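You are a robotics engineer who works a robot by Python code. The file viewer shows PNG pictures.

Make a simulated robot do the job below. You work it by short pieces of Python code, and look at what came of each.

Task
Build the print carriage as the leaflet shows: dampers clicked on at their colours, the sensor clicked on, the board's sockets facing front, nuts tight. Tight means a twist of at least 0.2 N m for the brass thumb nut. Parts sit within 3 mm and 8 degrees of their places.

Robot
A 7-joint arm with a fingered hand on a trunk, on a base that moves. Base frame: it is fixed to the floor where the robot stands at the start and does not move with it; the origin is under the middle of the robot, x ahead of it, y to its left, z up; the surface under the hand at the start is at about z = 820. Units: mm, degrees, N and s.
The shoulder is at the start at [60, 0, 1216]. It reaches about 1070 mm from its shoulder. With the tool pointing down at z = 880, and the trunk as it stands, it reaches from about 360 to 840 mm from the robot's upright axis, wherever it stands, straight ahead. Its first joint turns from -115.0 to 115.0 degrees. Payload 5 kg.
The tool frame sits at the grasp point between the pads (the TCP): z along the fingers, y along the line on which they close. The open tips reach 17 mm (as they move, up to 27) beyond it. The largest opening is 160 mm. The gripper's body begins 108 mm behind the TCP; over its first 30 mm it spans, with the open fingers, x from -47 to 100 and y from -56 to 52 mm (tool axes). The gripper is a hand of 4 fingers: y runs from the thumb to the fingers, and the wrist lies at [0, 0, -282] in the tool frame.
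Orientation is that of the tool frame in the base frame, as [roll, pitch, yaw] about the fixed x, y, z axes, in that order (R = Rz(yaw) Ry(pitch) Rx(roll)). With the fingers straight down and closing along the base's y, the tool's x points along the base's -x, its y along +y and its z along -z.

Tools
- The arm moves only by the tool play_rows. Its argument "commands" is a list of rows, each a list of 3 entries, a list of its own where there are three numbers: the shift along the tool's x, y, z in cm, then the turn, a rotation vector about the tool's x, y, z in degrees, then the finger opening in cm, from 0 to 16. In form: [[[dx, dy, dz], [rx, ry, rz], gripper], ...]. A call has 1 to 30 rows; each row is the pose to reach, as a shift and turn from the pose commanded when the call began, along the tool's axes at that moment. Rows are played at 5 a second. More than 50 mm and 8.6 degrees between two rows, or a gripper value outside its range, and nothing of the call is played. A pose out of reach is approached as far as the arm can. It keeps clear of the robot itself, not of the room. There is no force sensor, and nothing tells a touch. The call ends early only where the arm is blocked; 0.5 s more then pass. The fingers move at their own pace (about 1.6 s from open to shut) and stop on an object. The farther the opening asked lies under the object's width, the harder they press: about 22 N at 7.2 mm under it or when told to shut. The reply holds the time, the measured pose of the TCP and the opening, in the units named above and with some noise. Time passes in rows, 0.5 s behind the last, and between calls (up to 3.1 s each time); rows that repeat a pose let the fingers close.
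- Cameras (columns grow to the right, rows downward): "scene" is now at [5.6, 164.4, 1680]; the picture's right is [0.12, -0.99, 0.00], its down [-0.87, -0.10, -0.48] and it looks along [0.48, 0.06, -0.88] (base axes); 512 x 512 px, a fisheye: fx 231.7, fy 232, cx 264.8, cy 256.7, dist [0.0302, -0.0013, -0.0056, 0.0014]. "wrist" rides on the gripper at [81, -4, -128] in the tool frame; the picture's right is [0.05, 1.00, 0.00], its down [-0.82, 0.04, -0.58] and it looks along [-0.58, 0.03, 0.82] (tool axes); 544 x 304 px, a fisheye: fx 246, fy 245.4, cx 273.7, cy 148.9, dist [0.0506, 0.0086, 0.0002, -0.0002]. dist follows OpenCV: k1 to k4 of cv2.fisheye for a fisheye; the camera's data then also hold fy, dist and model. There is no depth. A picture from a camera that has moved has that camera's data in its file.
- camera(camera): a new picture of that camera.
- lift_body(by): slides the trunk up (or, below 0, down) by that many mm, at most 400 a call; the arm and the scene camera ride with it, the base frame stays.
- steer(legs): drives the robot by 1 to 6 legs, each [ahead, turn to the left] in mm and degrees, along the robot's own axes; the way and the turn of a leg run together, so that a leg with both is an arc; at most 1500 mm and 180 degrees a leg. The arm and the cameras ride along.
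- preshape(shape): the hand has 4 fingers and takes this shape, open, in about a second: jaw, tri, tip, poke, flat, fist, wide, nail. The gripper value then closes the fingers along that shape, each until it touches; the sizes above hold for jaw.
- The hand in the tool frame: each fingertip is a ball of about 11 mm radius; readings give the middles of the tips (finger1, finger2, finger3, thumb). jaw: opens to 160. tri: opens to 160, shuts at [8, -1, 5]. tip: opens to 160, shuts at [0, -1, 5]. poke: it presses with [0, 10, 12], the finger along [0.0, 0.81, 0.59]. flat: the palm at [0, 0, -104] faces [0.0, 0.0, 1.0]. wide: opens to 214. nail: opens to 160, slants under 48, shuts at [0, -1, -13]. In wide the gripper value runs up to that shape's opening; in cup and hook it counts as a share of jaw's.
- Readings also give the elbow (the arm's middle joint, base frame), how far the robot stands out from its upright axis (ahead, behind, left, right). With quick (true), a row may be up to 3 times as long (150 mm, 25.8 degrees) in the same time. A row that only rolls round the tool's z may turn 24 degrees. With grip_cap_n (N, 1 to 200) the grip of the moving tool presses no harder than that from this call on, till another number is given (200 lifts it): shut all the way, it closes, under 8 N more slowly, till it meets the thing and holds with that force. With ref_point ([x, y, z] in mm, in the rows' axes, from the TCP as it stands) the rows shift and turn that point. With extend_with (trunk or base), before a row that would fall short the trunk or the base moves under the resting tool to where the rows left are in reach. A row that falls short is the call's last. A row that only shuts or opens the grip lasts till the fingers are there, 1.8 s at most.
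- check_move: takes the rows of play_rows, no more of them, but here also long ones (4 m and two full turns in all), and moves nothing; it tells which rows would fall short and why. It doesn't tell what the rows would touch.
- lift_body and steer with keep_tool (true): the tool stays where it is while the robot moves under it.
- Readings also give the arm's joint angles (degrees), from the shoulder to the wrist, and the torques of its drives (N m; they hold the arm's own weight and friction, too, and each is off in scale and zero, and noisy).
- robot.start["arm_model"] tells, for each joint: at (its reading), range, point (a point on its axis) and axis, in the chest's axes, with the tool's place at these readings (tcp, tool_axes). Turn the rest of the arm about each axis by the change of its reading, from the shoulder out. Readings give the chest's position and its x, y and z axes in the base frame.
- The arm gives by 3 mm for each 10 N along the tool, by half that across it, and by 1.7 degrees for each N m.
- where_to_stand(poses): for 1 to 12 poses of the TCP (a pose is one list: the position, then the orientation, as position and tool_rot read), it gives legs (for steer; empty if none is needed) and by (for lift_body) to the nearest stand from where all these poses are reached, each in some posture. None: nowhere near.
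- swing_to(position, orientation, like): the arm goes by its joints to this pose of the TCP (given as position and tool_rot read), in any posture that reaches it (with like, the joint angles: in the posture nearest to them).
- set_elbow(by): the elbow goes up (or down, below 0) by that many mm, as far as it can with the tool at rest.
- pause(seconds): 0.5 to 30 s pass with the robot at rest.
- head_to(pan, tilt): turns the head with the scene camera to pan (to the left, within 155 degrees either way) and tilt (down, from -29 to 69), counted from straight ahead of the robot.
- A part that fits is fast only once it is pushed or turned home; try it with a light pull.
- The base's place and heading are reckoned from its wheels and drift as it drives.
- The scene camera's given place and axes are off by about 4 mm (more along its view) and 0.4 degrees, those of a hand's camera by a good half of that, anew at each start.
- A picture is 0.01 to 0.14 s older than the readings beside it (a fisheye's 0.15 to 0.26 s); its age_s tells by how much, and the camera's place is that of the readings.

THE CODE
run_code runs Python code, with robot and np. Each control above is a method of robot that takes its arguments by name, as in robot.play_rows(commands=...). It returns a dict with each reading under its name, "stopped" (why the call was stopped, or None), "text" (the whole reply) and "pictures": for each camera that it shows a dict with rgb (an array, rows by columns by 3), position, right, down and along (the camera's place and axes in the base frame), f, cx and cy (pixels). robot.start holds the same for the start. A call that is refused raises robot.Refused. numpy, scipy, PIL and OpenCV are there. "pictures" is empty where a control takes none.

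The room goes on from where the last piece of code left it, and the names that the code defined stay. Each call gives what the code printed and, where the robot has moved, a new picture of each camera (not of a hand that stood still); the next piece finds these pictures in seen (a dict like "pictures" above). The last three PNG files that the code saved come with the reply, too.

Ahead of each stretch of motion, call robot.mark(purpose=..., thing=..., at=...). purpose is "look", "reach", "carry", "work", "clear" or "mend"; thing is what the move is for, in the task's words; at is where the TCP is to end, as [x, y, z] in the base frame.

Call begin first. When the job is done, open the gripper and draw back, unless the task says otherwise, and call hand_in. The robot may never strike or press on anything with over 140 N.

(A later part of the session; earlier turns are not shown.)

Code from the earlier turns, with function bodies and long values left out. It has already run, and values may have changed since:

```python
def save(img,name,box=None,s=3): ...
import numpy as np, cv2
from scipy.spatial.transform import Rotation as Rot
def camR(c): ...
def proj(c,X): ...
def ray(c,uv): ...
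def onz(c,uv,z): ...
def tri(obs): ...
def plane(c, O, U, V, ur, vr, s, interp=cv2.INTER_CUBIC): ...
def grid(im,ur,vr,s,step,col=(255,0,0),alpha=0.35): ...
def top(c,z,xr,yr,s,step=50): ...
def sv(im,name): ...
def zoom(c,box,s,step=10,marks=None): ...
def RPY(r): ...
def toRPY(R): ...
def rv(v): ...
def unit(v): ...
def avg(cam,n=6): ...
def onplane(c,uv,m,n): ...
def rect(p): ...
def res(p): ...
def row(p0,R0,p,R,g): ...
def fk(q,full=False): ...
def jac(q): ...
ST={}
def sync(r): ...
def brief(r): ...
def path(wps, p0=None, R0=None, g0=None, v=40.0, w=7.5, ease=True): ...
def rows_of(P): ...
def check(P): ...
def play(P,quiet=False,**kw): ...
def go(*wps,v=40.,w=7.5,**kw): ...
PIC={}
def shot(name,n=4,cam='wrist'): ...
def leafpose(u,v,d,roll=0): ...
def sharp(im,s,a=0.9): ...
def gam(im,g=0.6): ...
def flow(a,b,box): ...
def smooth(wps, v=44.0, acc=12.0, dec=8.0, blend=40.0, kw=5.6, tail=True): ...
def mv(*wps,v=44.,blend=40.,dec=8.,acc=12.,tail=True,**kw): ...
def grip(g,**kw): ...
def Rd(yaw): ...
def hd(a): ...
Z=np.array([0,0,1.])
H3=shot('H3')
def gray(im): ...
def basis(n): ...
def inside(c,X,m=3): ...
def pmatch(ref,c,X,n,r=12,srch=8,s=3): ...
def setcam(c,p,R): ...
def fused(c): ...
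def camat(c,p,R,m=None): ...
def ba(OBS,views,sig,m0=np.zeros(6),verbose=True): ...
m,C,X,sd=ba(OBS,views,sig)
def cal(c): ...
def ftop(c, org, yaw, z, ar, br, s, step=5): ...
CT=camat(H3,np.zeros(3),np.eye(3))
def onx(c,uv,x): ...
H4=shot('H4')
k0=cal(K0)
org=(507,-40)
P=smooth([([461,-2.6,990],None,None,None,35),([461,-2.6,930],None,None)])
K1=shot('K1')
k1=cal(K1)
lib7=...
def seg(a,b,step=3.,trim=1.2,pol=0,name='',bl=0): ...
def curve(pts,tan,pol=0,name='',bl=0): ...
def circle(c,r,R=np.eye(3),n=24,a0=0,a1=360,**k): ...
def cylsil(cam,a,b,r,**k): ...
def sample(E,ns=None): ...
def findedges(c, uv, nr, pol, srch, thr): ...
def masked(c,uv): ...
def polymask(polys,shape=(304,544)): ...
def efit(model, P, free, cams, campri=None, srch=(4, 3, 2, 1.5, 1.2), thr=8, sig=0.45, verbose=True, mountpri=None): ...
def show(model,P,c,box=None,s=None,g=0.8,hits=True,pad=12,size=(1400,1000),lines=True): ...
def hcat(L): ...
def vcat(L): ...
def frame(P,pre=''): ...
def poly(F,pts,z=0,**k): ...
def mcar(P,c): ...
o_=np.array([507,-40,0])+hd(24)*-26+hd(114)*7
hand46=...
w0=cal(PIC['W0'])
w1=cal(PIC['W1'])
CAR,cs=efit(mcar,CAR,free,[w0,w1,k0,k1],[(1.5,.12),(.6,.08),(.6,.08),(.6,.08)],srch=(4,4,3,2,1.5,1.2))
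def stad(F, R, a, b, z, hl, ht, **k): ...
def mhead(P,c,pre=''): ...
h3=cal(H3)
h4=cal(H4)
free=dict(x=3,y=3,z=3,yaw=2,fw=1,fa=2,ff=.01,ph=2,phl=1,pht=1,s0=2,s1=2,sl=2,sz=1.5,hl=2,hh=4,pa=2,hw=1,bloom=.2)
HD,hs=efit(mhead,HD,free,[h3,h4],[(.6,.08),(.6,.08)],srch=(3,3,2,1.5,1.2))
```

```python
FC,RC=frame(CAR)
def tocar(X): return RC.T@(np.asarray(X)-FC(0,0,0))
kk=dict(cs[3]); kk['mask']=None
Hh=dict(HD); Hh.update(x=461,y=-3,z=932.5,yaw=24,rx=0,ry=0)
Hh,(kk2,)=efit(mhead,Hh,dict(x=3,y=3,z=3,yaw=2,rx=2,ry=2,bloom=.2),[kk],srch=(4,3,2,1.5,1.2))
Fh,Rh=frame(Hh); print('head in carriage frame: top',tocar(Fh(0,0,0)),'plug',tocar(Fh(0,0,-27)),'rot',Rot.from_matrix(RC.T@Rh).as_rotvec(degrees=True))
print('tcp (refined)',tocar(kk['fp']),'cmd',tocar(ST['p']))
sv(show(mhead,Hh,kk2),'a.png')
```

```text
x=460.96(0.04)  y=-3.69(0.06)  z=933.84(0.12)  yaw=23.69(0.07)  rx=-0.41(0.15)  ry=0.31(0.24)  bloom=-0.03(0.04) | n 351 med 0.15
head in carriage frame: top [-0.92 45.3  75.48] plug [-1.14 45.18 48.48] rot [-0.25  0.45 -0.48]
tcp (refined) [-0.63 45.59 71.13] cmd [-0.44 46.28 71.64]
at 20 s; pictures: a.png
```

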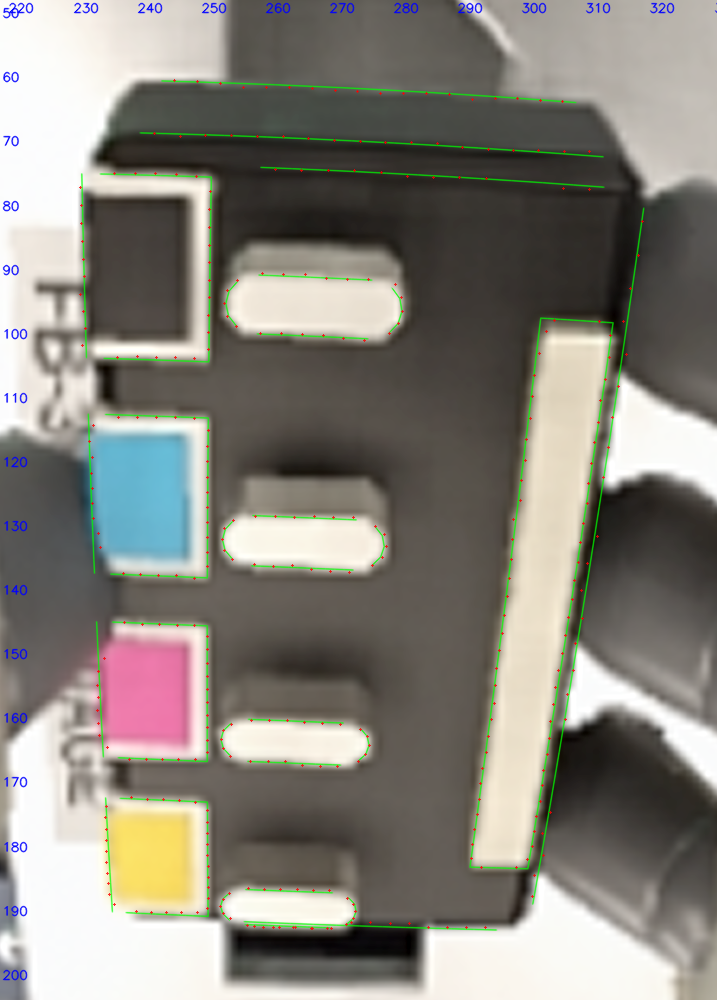

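```python
print('DIP',onx(CT,(374,91),41),'outer',onx(CT,(394,97),41),'PIP',onx(CT,(435,132),42),'outer',onx(CT,(461,143),42))
sv(hcat([zoom(cs[3],(345,45,405,105),12),zoom(cs[0],(180,30,210,60),24)]),'a.png')
for a,b in [((369.3,66),(191.5,43.5)),((389.5,68),(194,50)),((354.5,65),(198,39))]: print(tocar(onz(cs[3],a,CAR['z']+42)),tocar(onz(cs[3],a,CAR['z'])))
# right clip in K0, W0, W1
print(tocar(onz(cs[2],[(277.8,226),(287.5,227)],CAR['z'])[0]),tocar(onz(cs[2],[(277.8,226),(287.5,227)],CAR['z'])[1]))
for h in(36,40,44): print(h,tocar(onz(cs[2],(277.3,242),CAR['z']+h)),tocar(onz(cs[2],(287,246.5),CAR['z']+h)))
```

```text
DIP [ 41.    48.72 -16.3 ] outer [ 41.    57.77 -21.65] PIP [ 42.    60.54 -56.13] outer [ 42.    69.34 -62.91]
[61.85 87.4  42.  ] [79.38 76.71  0.  ]
[77.02 87.87 42.  ] [98.62 77.31  0.  ]
[51.28 86.9  42.  ] [65.99 76.08  0.  ]
[ 64.59 -75.94   0.  ] [ 81.86 -78.16   0.  ]
36 [ 63.2  -72.44  36.  ] [ 80.41 -85.78  36.  ]
40 [ 62.79 -66.35  40.  ] [ 79.69 -79.45  40.  ]
44 [ 62.38 -60.25  44.  ] [ 78.98 -73.12  44.  ]
at 20 s; pictures: a.png
```

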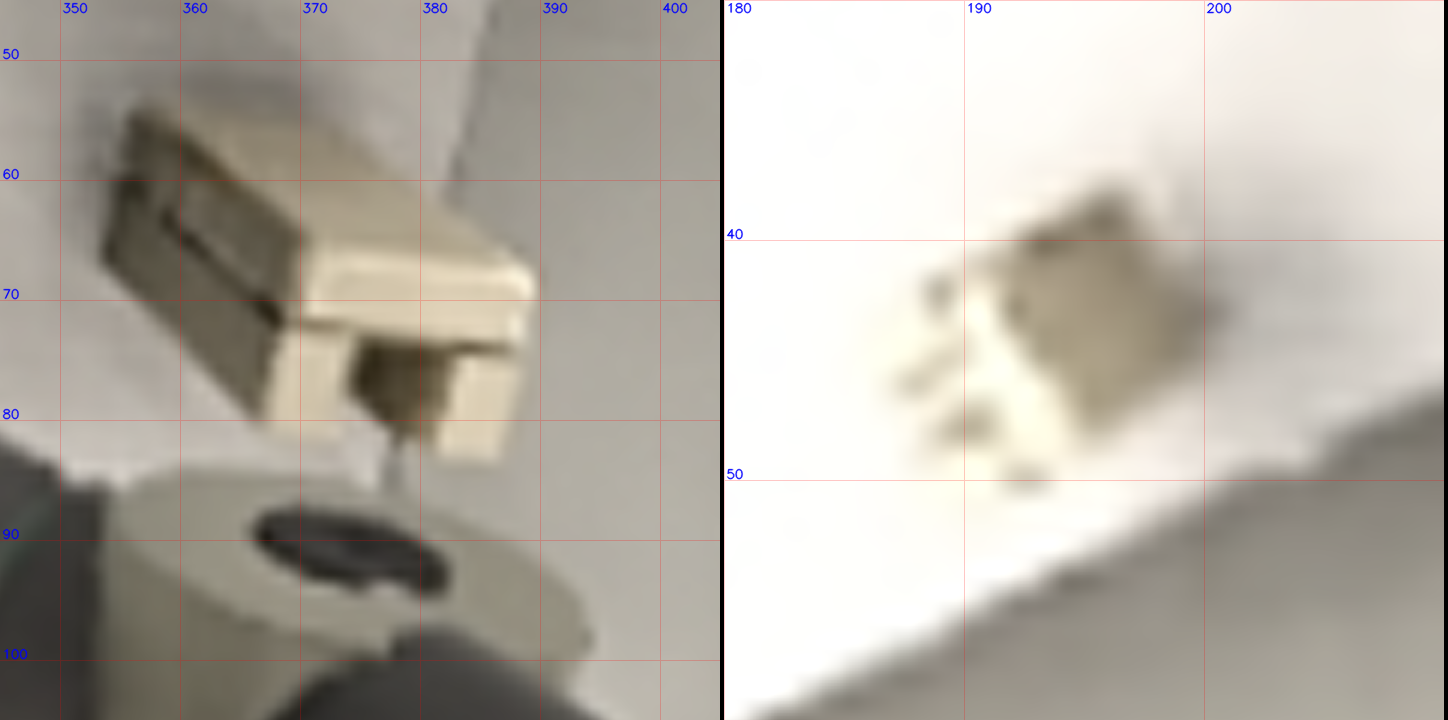

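```python
def cmove(d,dyaw=0): return ST['p']+RC@np.array(d,float),rv([0,0,dyaw])@ST['R']
p,R=cmove([1.1,5.0,-40.5],0.45)
r=mv((p,R,None),v=20)
K2=shot('K2'); k2=cal(K2); k2['name']='K2'
k2['mask']=hand46
_,(k2r,)=efit(mcar,CAR,{},[k2],[(1,.15)],srch=(3,2,1.5,1.2))
Hh2=dict(Hh); Hh2.update(x=Hh['x']+p[0]-K1['cp'][0],y=Hh['y']+p[1]-K1['cp'][1],z=Hh['z']-40.5,yaw=24.1)
kk=dict(k2r); kk['mask']=None
Hh2,(kk2,)=efit(mhead,Hh2,dict(x=3,y=3,z=3,yaw=2,rx=2,ry=2,bloom=.2),[kk],srch=(3,2,1.5,1.2))
Fh,Rh=frame(Hh2); print('head in carriage frame: top',tocar(Fh(0,0,0)),'plug',tocar(Fh(0,0,-30)),'rot',Rot.from_matrix(RC.T@Rh).as_rotvec(degrees=True))
sv(show(lambda P,c:mcar(CAR,c)+mhead(Hh2,c),CAR,k2r,box=(130,0,440,304)),'a.png')
```

```text
t 21.3 pos [460.3, 2.8, 888.3] rot [179.9, 0.1, 114.2] grip 43.0 stopped None
   q [-24.7, 25.4, -8.5, 144.1, 15.3, 13.0, -40.8] tau [0.13, -17.46, -0.32, -3.79, 0.02, -0.36, 0.12] trunk [-825.0, 165.0]
   err [ 0.34  0.39 -1.2 ] rot err [-0.05 -0.13 -0.25]
 | n 234 med 0.18
   cam 0 K2 [-0.36 -1.23 -0.2  -0.07 -0.03 -0.  ]
x=459.95(0.04)  y=0.83(0.06)  z=892.83(0.11)  yaw=24.15(0.06)  rx=-0.43(0.15)  ry=0.15(0.24)  bloom=-0.02(0.04) | n 351 med 0.14
head in carriage frame: top [-0.   49.84 34.46] plug [-0.17 49.67  4.46] rot [-0.33  0.32 -0.02]
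at 21 s; pictures: scene, wrist, a.png
```

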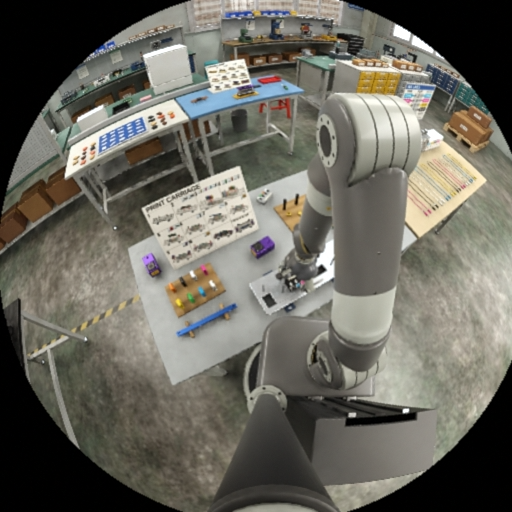

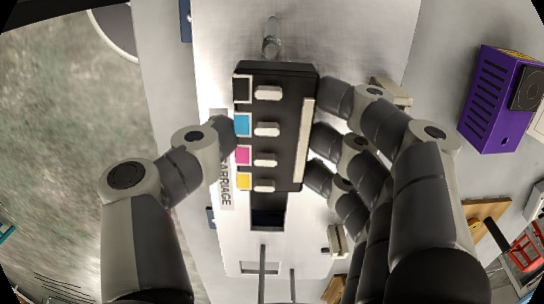

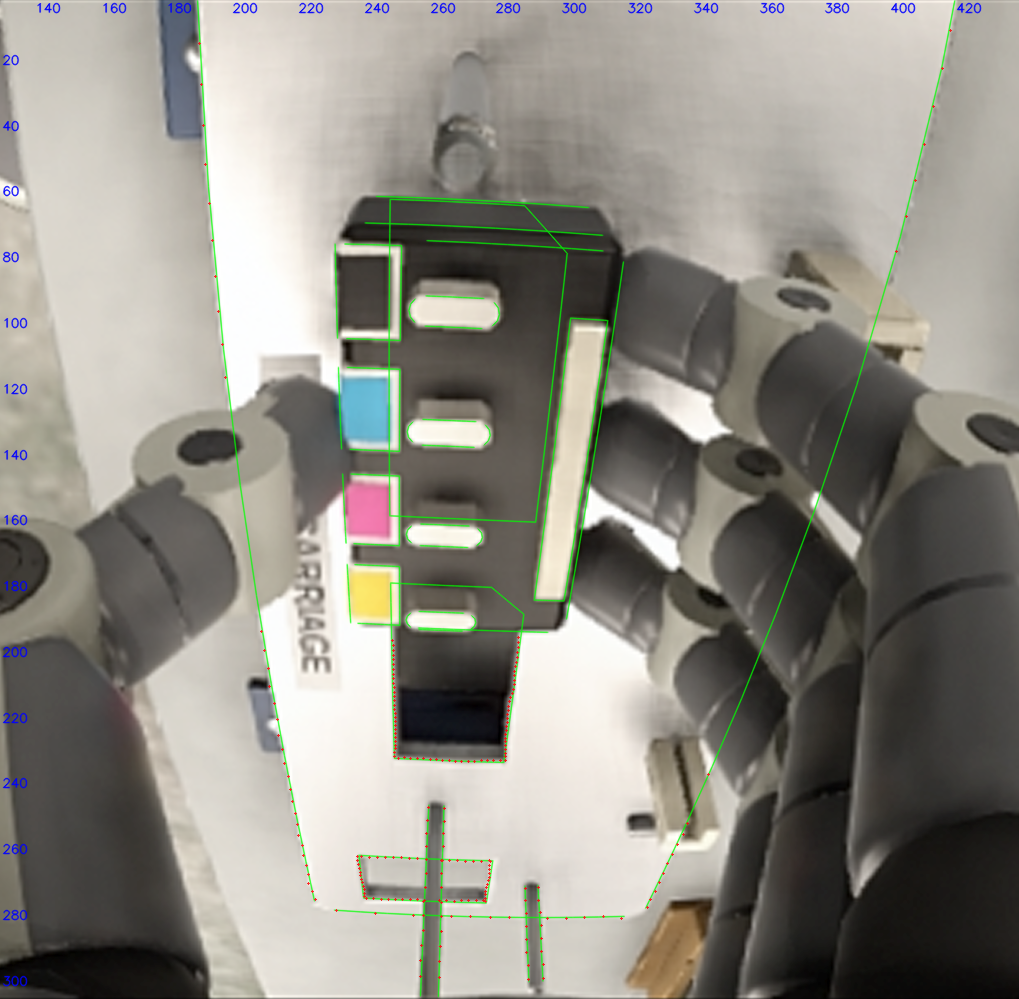

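```python
def headcheck(name,Hg,mask=hand46):
    c=cal(shot(name)); c['name']=name; c['mask']=mask
    _,(cr,)=efit(mcar,CAR,{},[c],[(1,.15)],srch=(3,2,1.5,1.2))
    kk=dict(cr); kk['mask']=None
    Hq,(kk2,)=efit(mhead,Hg,dict(x=3,y=3,z=3,yaw=2,rx=2,ry=2,bloom=.2),[kk],srch=(4,3,2,1.5,1.2))
    Fh,Rh=frame(Hq); print('head top in carriage frame',tocar(Fh(0,0,0)),'rot',Rot.from_matrix(RC.T@Rh).as_rotvec(degrees=True),'tcp',tocar(cr['fp']),'cmd',tocar(ST['p']))
    sv(show(lambda P,c:mcar(CAR,c)+mhead(Hq,c),CAR,cr,box=(130,0,440,304)),'a.png')
    return Hq,cr
p,R=cmove([0.1,0.4,-13])
r=mv((p,R,None),v=4)
Hg=dict(Hh2); Hg['z']-=13
Hq,cr=headcheck('K3',Hg)
```

```text
t 22.5 pos [460.5, 2.9, 878.1] rot [179.8, 0.0, 114.3] grip 43.0 stopped None
   q [-22.8, 27.4, -6.6, 143.9, 16.5, 10.7, -41.0] tau [-0.39, -15.28, -0.01, -2.79, 0.05, -0.55, 0.12] trunk [-825.0, 165.0]
   err [0.62 0.08 1.6 ] rot err [ 0.08 -0.18 -0.15]
 | n 208 med 0.17
   cam 0 K3 [-0.39 -0.76 -0.62 -0.18  0.03  0.05]
x=459.95(0.04)  y=1.61(0.06)  z=881.31(0.12)  yaw=24.21(0.06)  rx=-0.10(0.15)  ry=0.16(0.23)  bloom=0.00(0.04) | n 346 med 0.14
head top in carriage frame [ 0.32 50.55 22.94] rot [-0.02  0.19  0.04] tcp [ 0.67 50.85 18.42] cmd [ 0.76 51.68 18.14]
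at 23 s; pictures: scene, wrist, a.png
```

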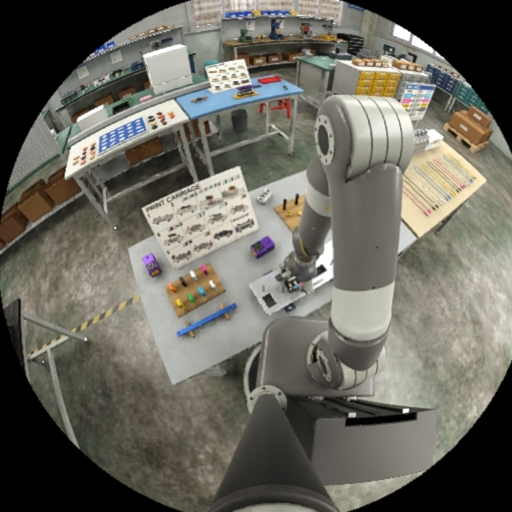

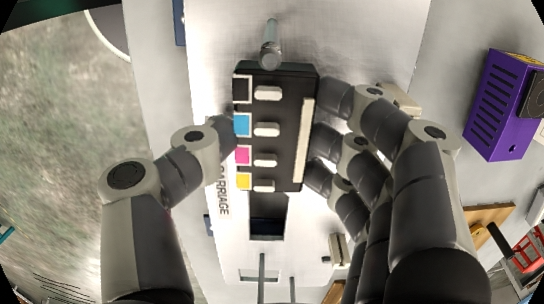

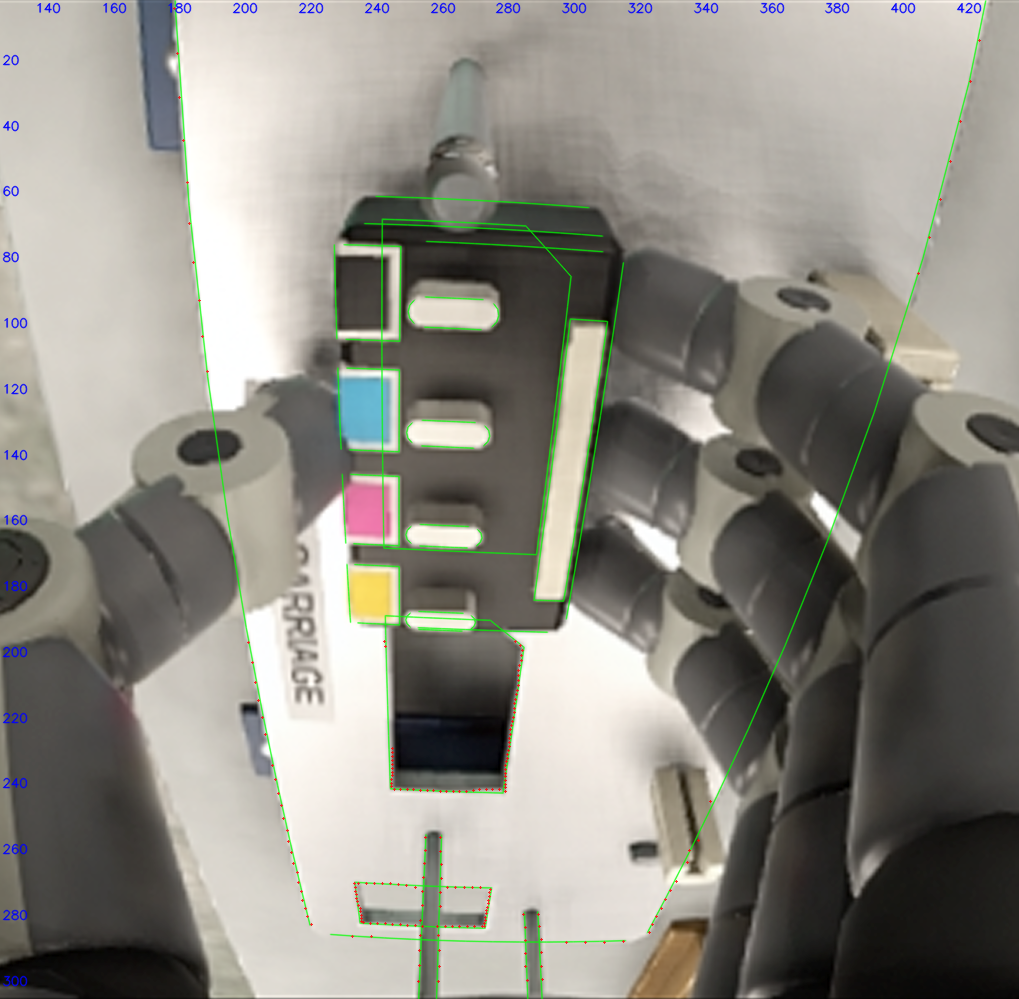

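```python
robot.mark(purpose='clear',thing='black print head',at=(ST['p']+Z*110).tolist())
r=grip(52); print(r['fingertips'])
Hq,cr=headcheck('K4',Hq)
```

```text
t 23.5 pos [460.6, 1.4, 875.9] rot [179.8, 0.0, 114.3] grip 50.2 stopped None
   q [-22.7, 27.7, -6.4, 143.9, 16.6, 10.4, -41.0] tau [-0.6, -16.95, 0.15, -4.39, -0.03, -0.59, 0.15] trunk [-825.0, 165.0]
   err [ 0.72 -1.42 -0.6 ] rot err [ 0.08 -0.18 -0.15]
[[29.7, 33.2, 6.0], [-0.3, 35.8, 5.6], [-30.2, 34.5, 6.1], [0.0, -37.5, 4.2]]
 | n 211 med 0.18
   cam 0 K4 [ 0.09 -0.94 -1.63 -0.1   0.02  0.06]
x=460.16(0.04)  y=0.95(0.06)  z=881.39(0.11)  yaw=24.23(0.06)  rx=0.16(0.14)  ry=0.05(0.22)  bloom=-0.04(0.04) | n 346 med 0.13
head top in carriage frame [ 0.25 49.86 23.03] rot [ 0.16 -0.02  0.06] tcp [ 0.38 50.11 16.56] cmd [ 0.76 51.68 18.14]
at 24 s; pictures: scene, wrist, a.png
```

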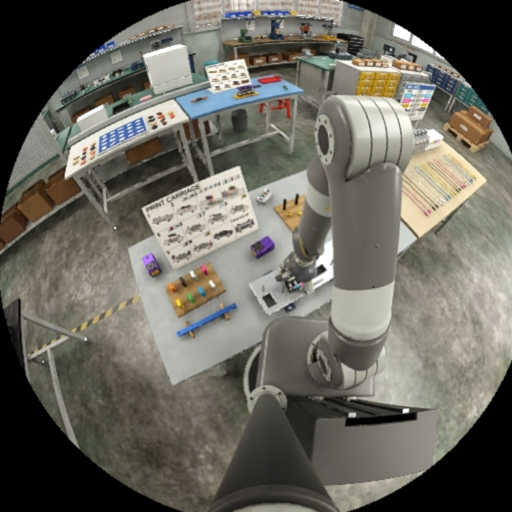

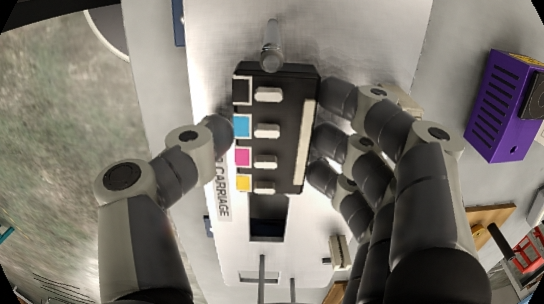

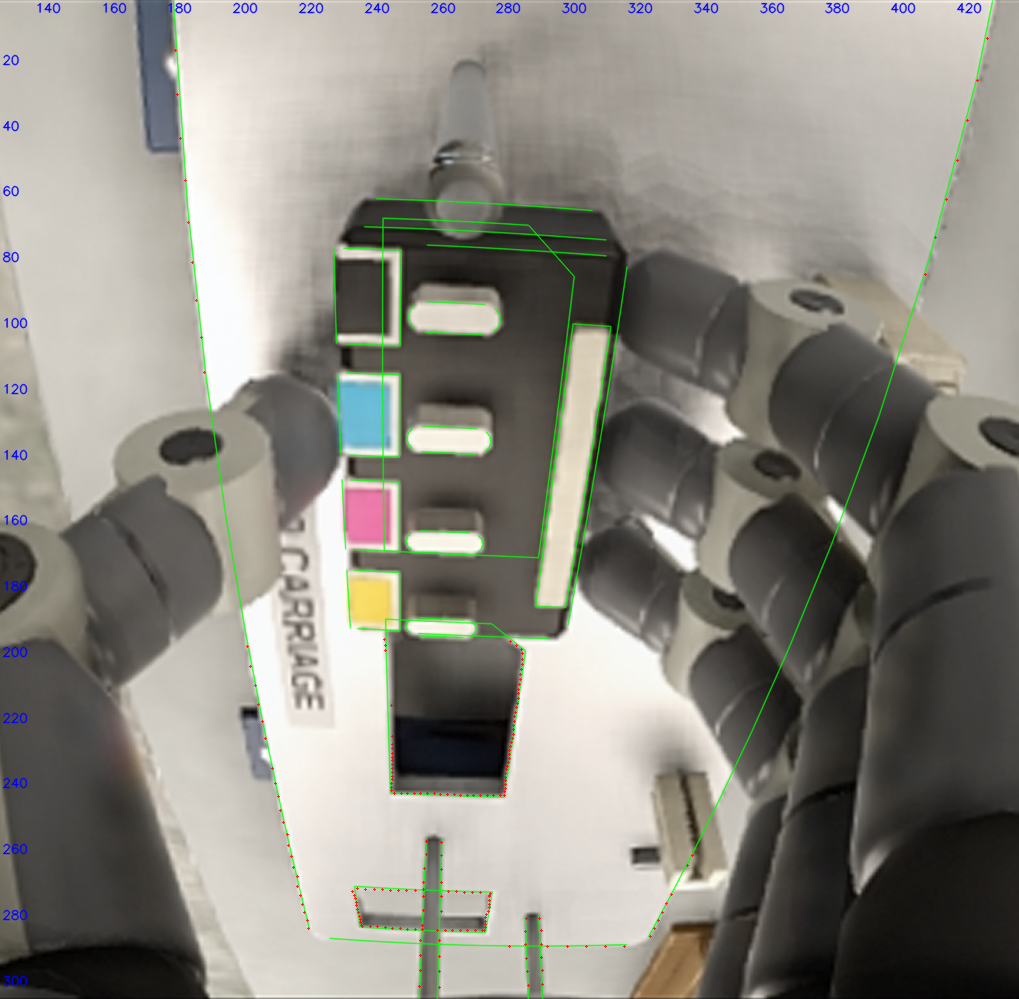

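```python
for a,b in [((457.5,28.6),(242,79.5)),((440,106),(207,98.5)),((461.4,125),(203,105.5)),((494.6,124.6),(216.5,124.5)),((520.7,45.7),(252.5,106.5))]: print(*tri([(cs[3],a),(cs[0],b)]))
CK={'W0':cs[0],'W1':cs[1],'K0':cs[2],'K1':cs[3],'K2':k2r,'K4':cr}
for k in CK: CK[k]['mask0']=CK[k].get('mask')
def box(F,a0,a1,b0,b1,z0,z1,c,sil=True,**k):
    # visible edges of a box
    V={(i,j,l):F((a0,a1)[i],(b0,b1)[j],(z0,z1)[l]) for i in(0,1) for j in(0,1) for l in(0,1)}
    ctr=F((a0+a1)/2,(b0+b1)/2,(z0+z1)/2); vis={}
    for ax in range(3):
        for s in(0,1):
            fc=np.mean([v for key,v in V.items() if key[ax]==s],0); vis[ax,s]=(fc-ctr)@(c.get('vp',c['position'])-fc)>0
    E=[]
    for key in V:
        for ax in range(3):
            if key[ax]==0:
                k2=list(key); k2[ax]=1; o=[x for x in range(3) if x!=ax]; n=int(vis[o[0],key[o[0]]])+int(vis[o[1],key[o[1]]])
                if n==1 or (n==2 and not sil): E.append(seg(V[key],V[tuple(k2)],**k))
    return E
def fix(c,**k): d=dict(c); d['vp']=c['position'].copy(); d['mask']=None; d.update(k); return d
def mlamp(P,c):
    F,R=frame(P)   # origin: top, on the hole's axis; a to the back
    E=box(F,P['a0'],P['a1'],-P['w'],P['w'],-P['h'],0,c,sil=True,step=3,trim=3,name='box')
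    E+=[circle(F(0,0,0),P['hr'],R,12,name='hole')]
    return E
LM=dict(x=655,y=89.5,z=872,yaw=-62,rx=0,ry=0,a0=-72,a1=16,w=24,h=51,hr=3.5)
cams=[fix(CK[k]) for k in['W0','W1','K1','K2','K4']]
LM,ls=efit(mlamp,LM,dict(x=5,y=5,z=5,yaw=5,a0=5,a1=5,w=3,h=5,hr=1),cams,srch=(6,5,4,3,2,1.5))
sv(hcat([show(mlamp,LM,c,size=(370,600)) for c in [ls[0],ls[1],ls[2],ls[4]]]),'a.png')
```

```text
[595.87 142.28 829.87] [[0.2, 0.7], [0.2, -0.3]]
[641.28  65.07 829.14] [[-0.0, 0.8], [0.4, -0.2]]
[637.57  66.49 874.55] [[0.1, -0.6], [-0.3, 0.2]]
[680.85  91.41 874.6 ] [[0.1, -0.5], [-0.2, 0.1]]
[636.98 166.92 874.2 ] [[-0.1, -0.4], [-0.1, 0.1]]
x=654.91(0.22)  y=89.55(0.18)  z=871.86(0.15)  yaw=-60.29(0.17)  a0=-73.19(0.24)  a1=14.25(0.22)  w=24.90(0.11)  h=49.60(0.22)  hr=3.40(0.16) | n 575 med 0.28
at 24 s; pictures: a.png
```

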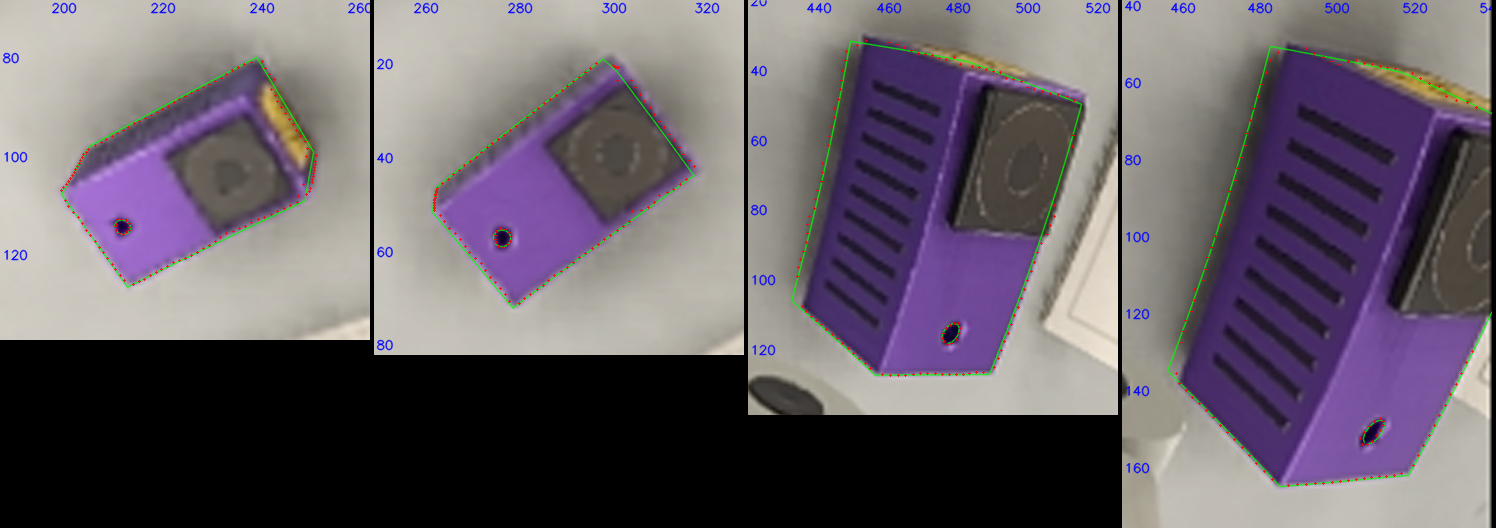

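```python
def mfeet(P,c):
    E=[]
    for s in(1,-1):
        b=s*P['fb']
        for a0,a1 in[(P['f0'],P['f0']+10),(P['f1'],P['f1']-10)]:
            E+=[seg(FC(a0,b-P['fw'],P['fz']),FC(a0,b+P['fw'],P['fz']),2,name='f')]
            sg=-1 if tocar(c['position'])[1]>b else 1
            E+=[seg(FC(a0,b+sg*P['fw'],P['fz']),FC(a1,b+sg*P['fw'],P['fz']),1.5,name='f'),seg(FC(a0,b-sg*P['fw'],P['tz']),FC(a1,b-sg*P['fw'],P['tz']),1.5,name='f')]
    E+=[seg(FC(P['e0'],-330,P['ez']),FC(P['e1'],300,P['ez']),10,name='e')]
    return E
FT=dict(fb=116,fw=22,f0=-76,f1=111,fz=-32,tz=-37,e0=-113,e1=-113,ez=-37)
cams=[fix(CK[k],mask=CK[k]['mask0']) for k in['W0','W1','K0','K1','K2','K4']]
FT,ls=efit(mfeet,FT,dict(fb=5,fw=3,f0=5,f1=5,fz=5,tz=5,e0=10,e1=10,ez=8),cams,srch=(5,4,3,2,1.5))
sv(vcat([hcat([show(mfeet,FT,c,box=(0,0,440,304),s=1.7) for c in ls[:2]]),hcat([show(mfeet,FT,c,box=(100,0,440,304),s=2.2) for c in [ls[2],ls[3]]])]),'a.png')
```

```text
fb=115.69(0.23)  fw=20.31(0.29)  f0=-74.72(0.16)  f1=110.36(0.19)  fz=-32.36(0.39)  tz=-36.48(0.32)  e0=-119.45(0.53)  e1=-120.03(0.62)  ez=-40.67(1.02) | n 591 med 0.17
at 24 s; pictures: a.png
```

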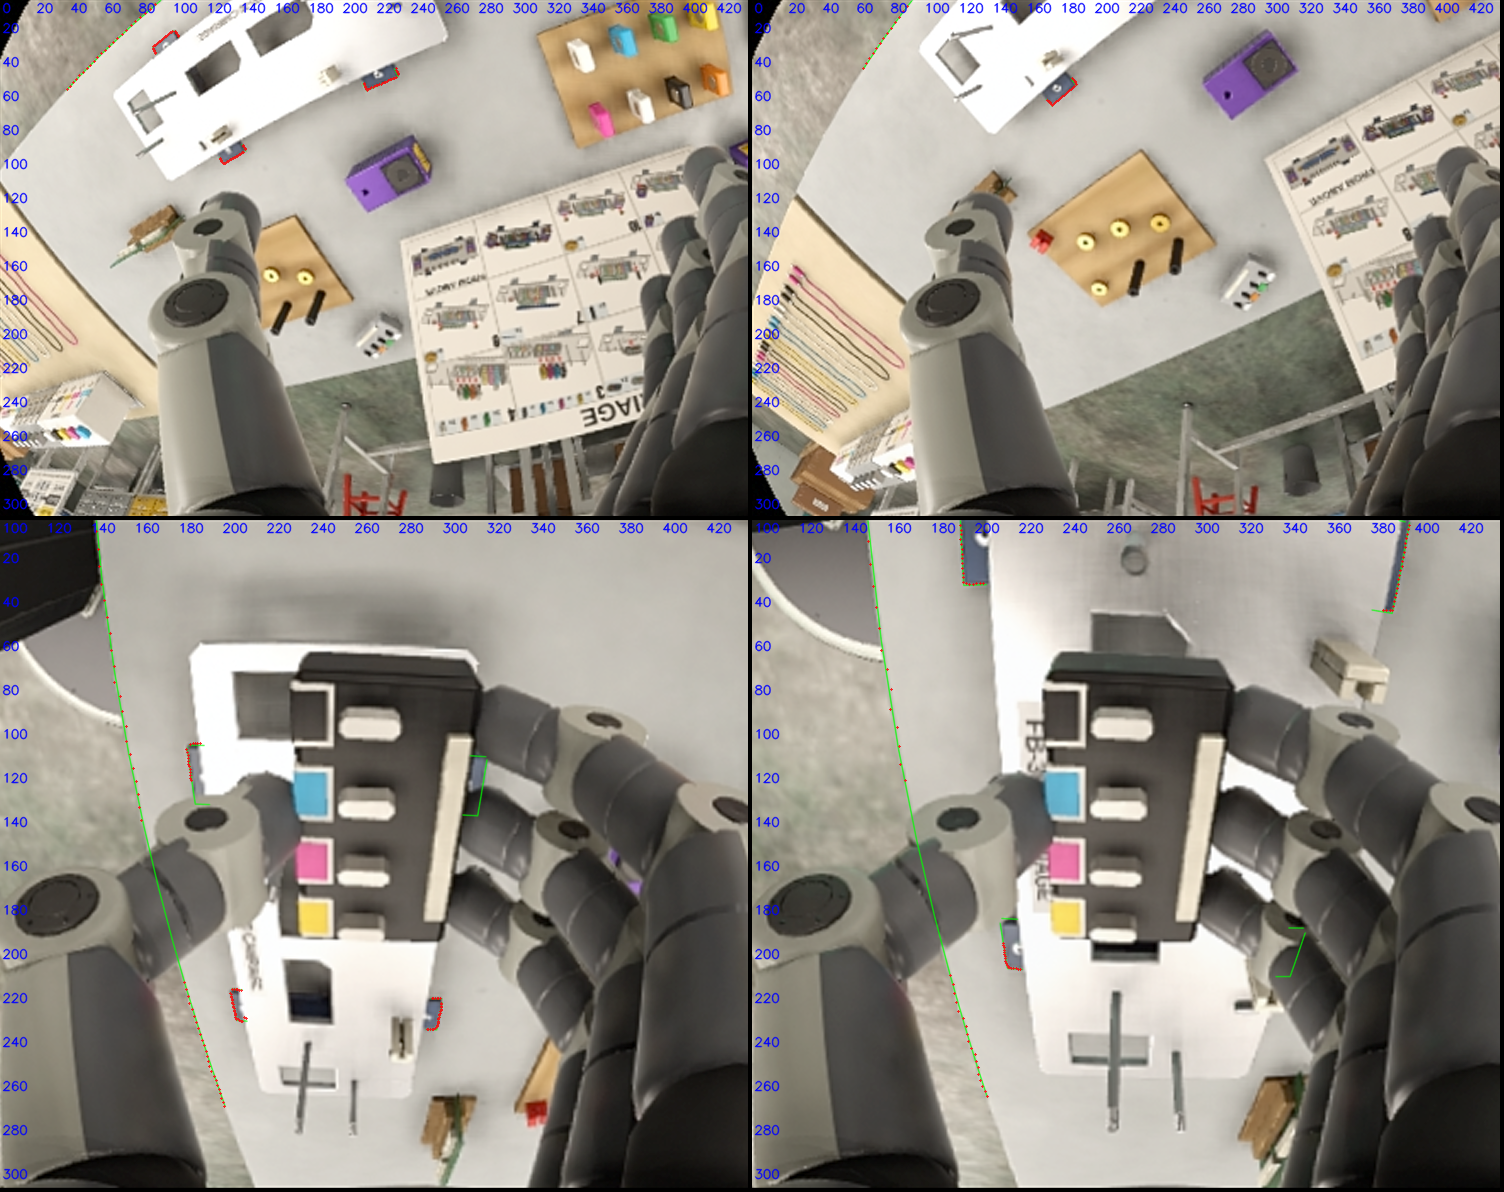

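```python
HB=dict(Hq)   # black head as seated
def mgrey(P,c,pre=''):
    F,R=frame(P,pre); E=[]
    for i in(-1.5,-.5,.5,1.5):
        b=i*22
        E+=[seg(F(-4-7,b-2.5,3.5),F(-4-7,b+2.5,3.5),1,trim=.5,name='pe'),seg(F(3,b+2.5,3.5),F(3,b-2.5,3.5),1,trim=.5,name='pe')]
    E+=poly(F,[(P['s0'],-P['sl']),(P['s1'],-P['sl']),(P['s1'],P['sl']),(P['s0'],P['sl'])],2.5,step=2,name='strip')
    return E
w1=fix(CK['W1']); w0=fix(CK['W0'])
for a,b in [((301.5,163.5),(229,195.5)),((291.5,179.3),(216,207.3))]: print(*tri([(w1,a),(w0,b)]))
sv(hcat([gam(ftop(c,(920,78),-127,855,(-45,45),(-65,65),5.5),1.2) for c in(w1,w0)]),'a.png')
sv(hcat([gam(ftop(c,(920,78),-127,855,(-45,45),(-65,65),5.5),1.2) for c in(fix(CK['K1']),C['L1'])]),'b.png')
```

```text
[923.08 102.03 847.85] [[-1.1, -1.0], [0.8, 1.1]]
[929.95  73.05 889.93] [[-1.7, -1.7], [1.2, 1.7]]
at 24 s; pictures: a.png, b.png
```

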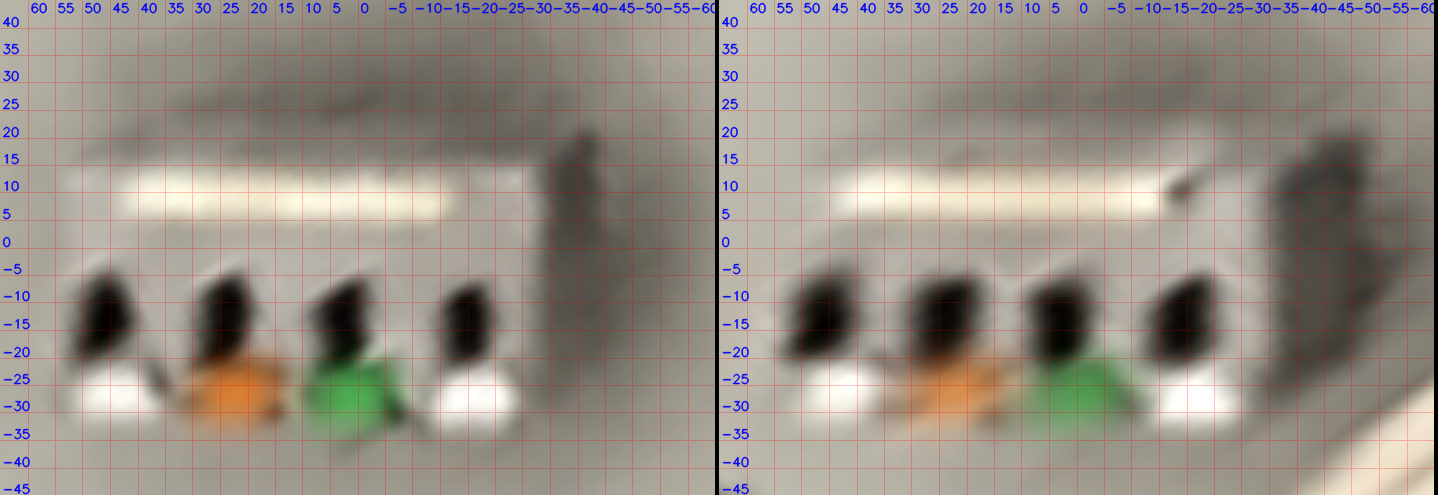

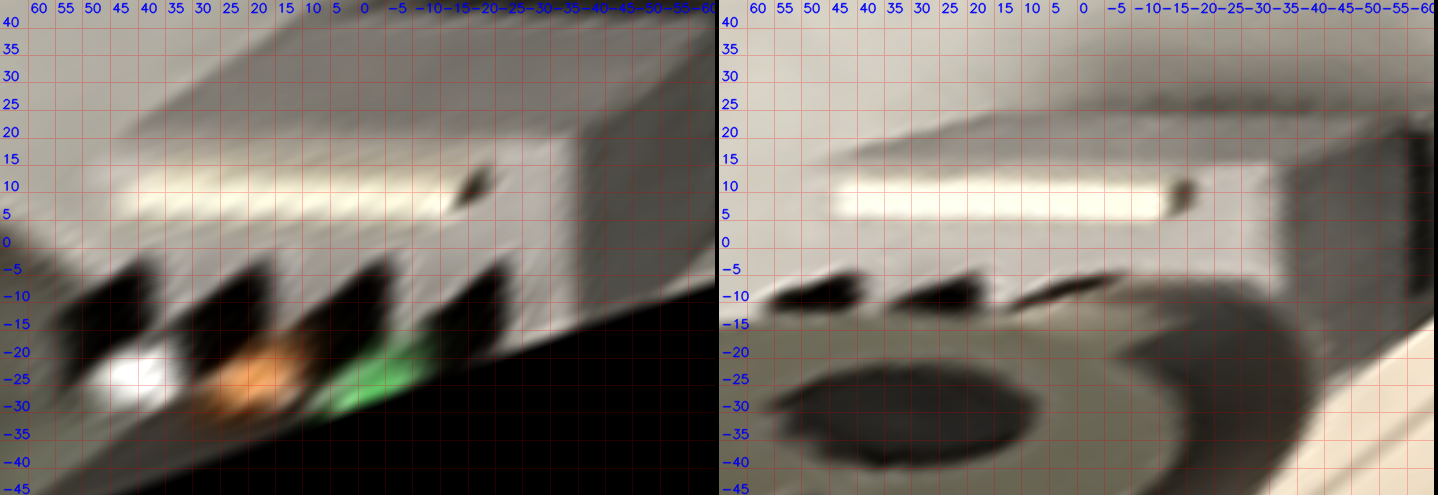

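```python
P=smooth([(ST['p']+Z*110,None,52,None,40),([640,-35,995],Rd(-125),66)])
print(check(P)); r=play(P)
robot.mark(purpose='reach',thing='grey print head',at=[936,77,850])
r=robot.steer(legs=[[45,0]]); brief(r); print(r['robot x, y, heading'],r['chest position']); sync(r)
G0=shot('G0')
P=smooth([([850,0,975],Rd(-195),None,None,70),([936,77,905],Rd(-216),None)])
print(check(P))
sv(zoom(G0,(0,0,544,304),2.8,0),'a.png')
```

```text
every row is in reach

t 26.9 pos [640.4, -34.3, 995.4] rot [-179.9, 0.1, 55.1] grip 64.9 stopped None
   q [-36.0, 29.0, -30.6, 113.2, 7.8, 50.5, 2.5] tau [-0.26, -20.58, -2.64, -8.71, -0.1, -0.43, 0.06] trunk [-825.0, 165.0]
   err [0.4 0.7 0.4] rot err [-0.02  0.14  0.1 ]
t 28.3 pos [683.6, -43.9, 994.5] rot [-180.0, 0.1, 55.2] grip 64.9 stopped None
   q [-36.0, 29.0, -30.6, 113.3, 7.8, 50.5, 2.4] tau [-0.66, -20.63, -3.75, -8.78, -0.05, -0.39, 0.22] trunk [-825.0, 165.0]
[132.7, -18.4, -12.1] [135.2, -19.0, 1217.1]
every row is in reach
at 28 s; pictures: scene, wrist, a.png
```

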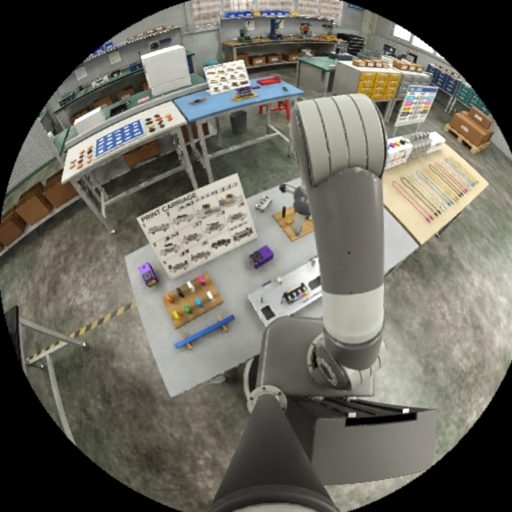

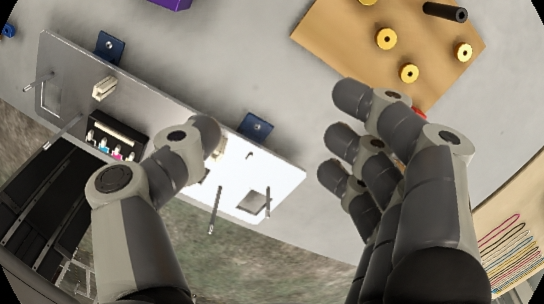

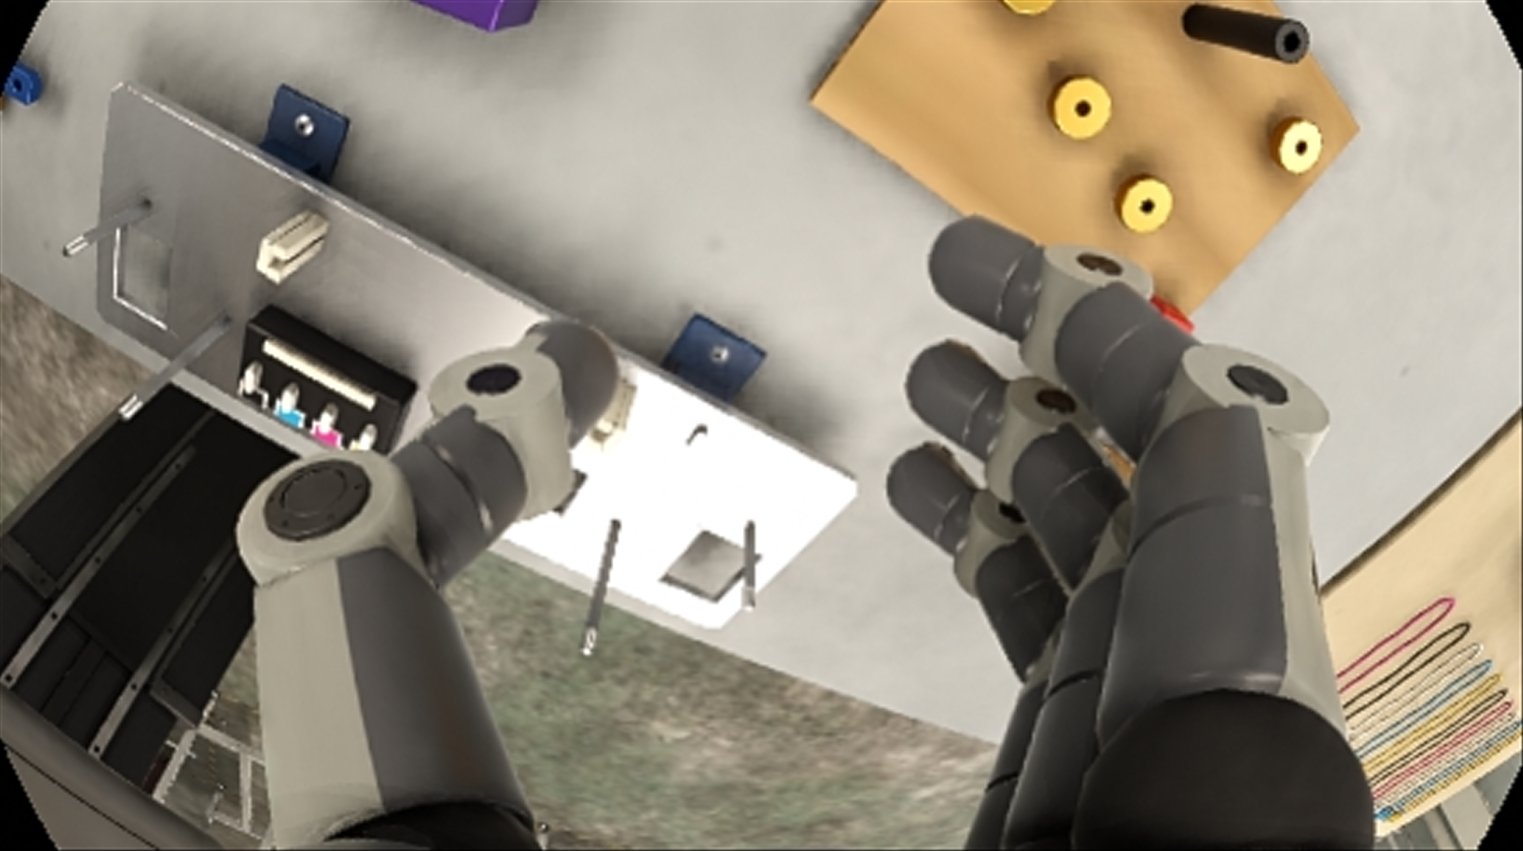

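```python
r=play(P); G1=shot('G1'); g1=cal(G1)
sv(zoom(G1,(0,0,544,304),2.8,0),'a.png')
sv(gam(ftop(g1,(935.8,77.4),-126,852,(-45,45),(-65,65),9),1.2),'b.png')
```

```text
t 32.1 pos [937.8, 75.5, 903.6] rot [179.7, 0.2, -35.9] grip 64.9 stopped None
   q [-35.7, 76.4, -45.2, 43.7, 21.1, 86.4, 93.4] tau [-1.24, -35.04, -6.76, -7.82, -0.03, -0.29, 0.0] trunk [-825.0, 165.0]
   err [ 1.8 -1.5 -1.4] rot err [-0.13  0.34  0.1 ]
at 32 s; pictures: scene, wrist, a.png, b.png
```

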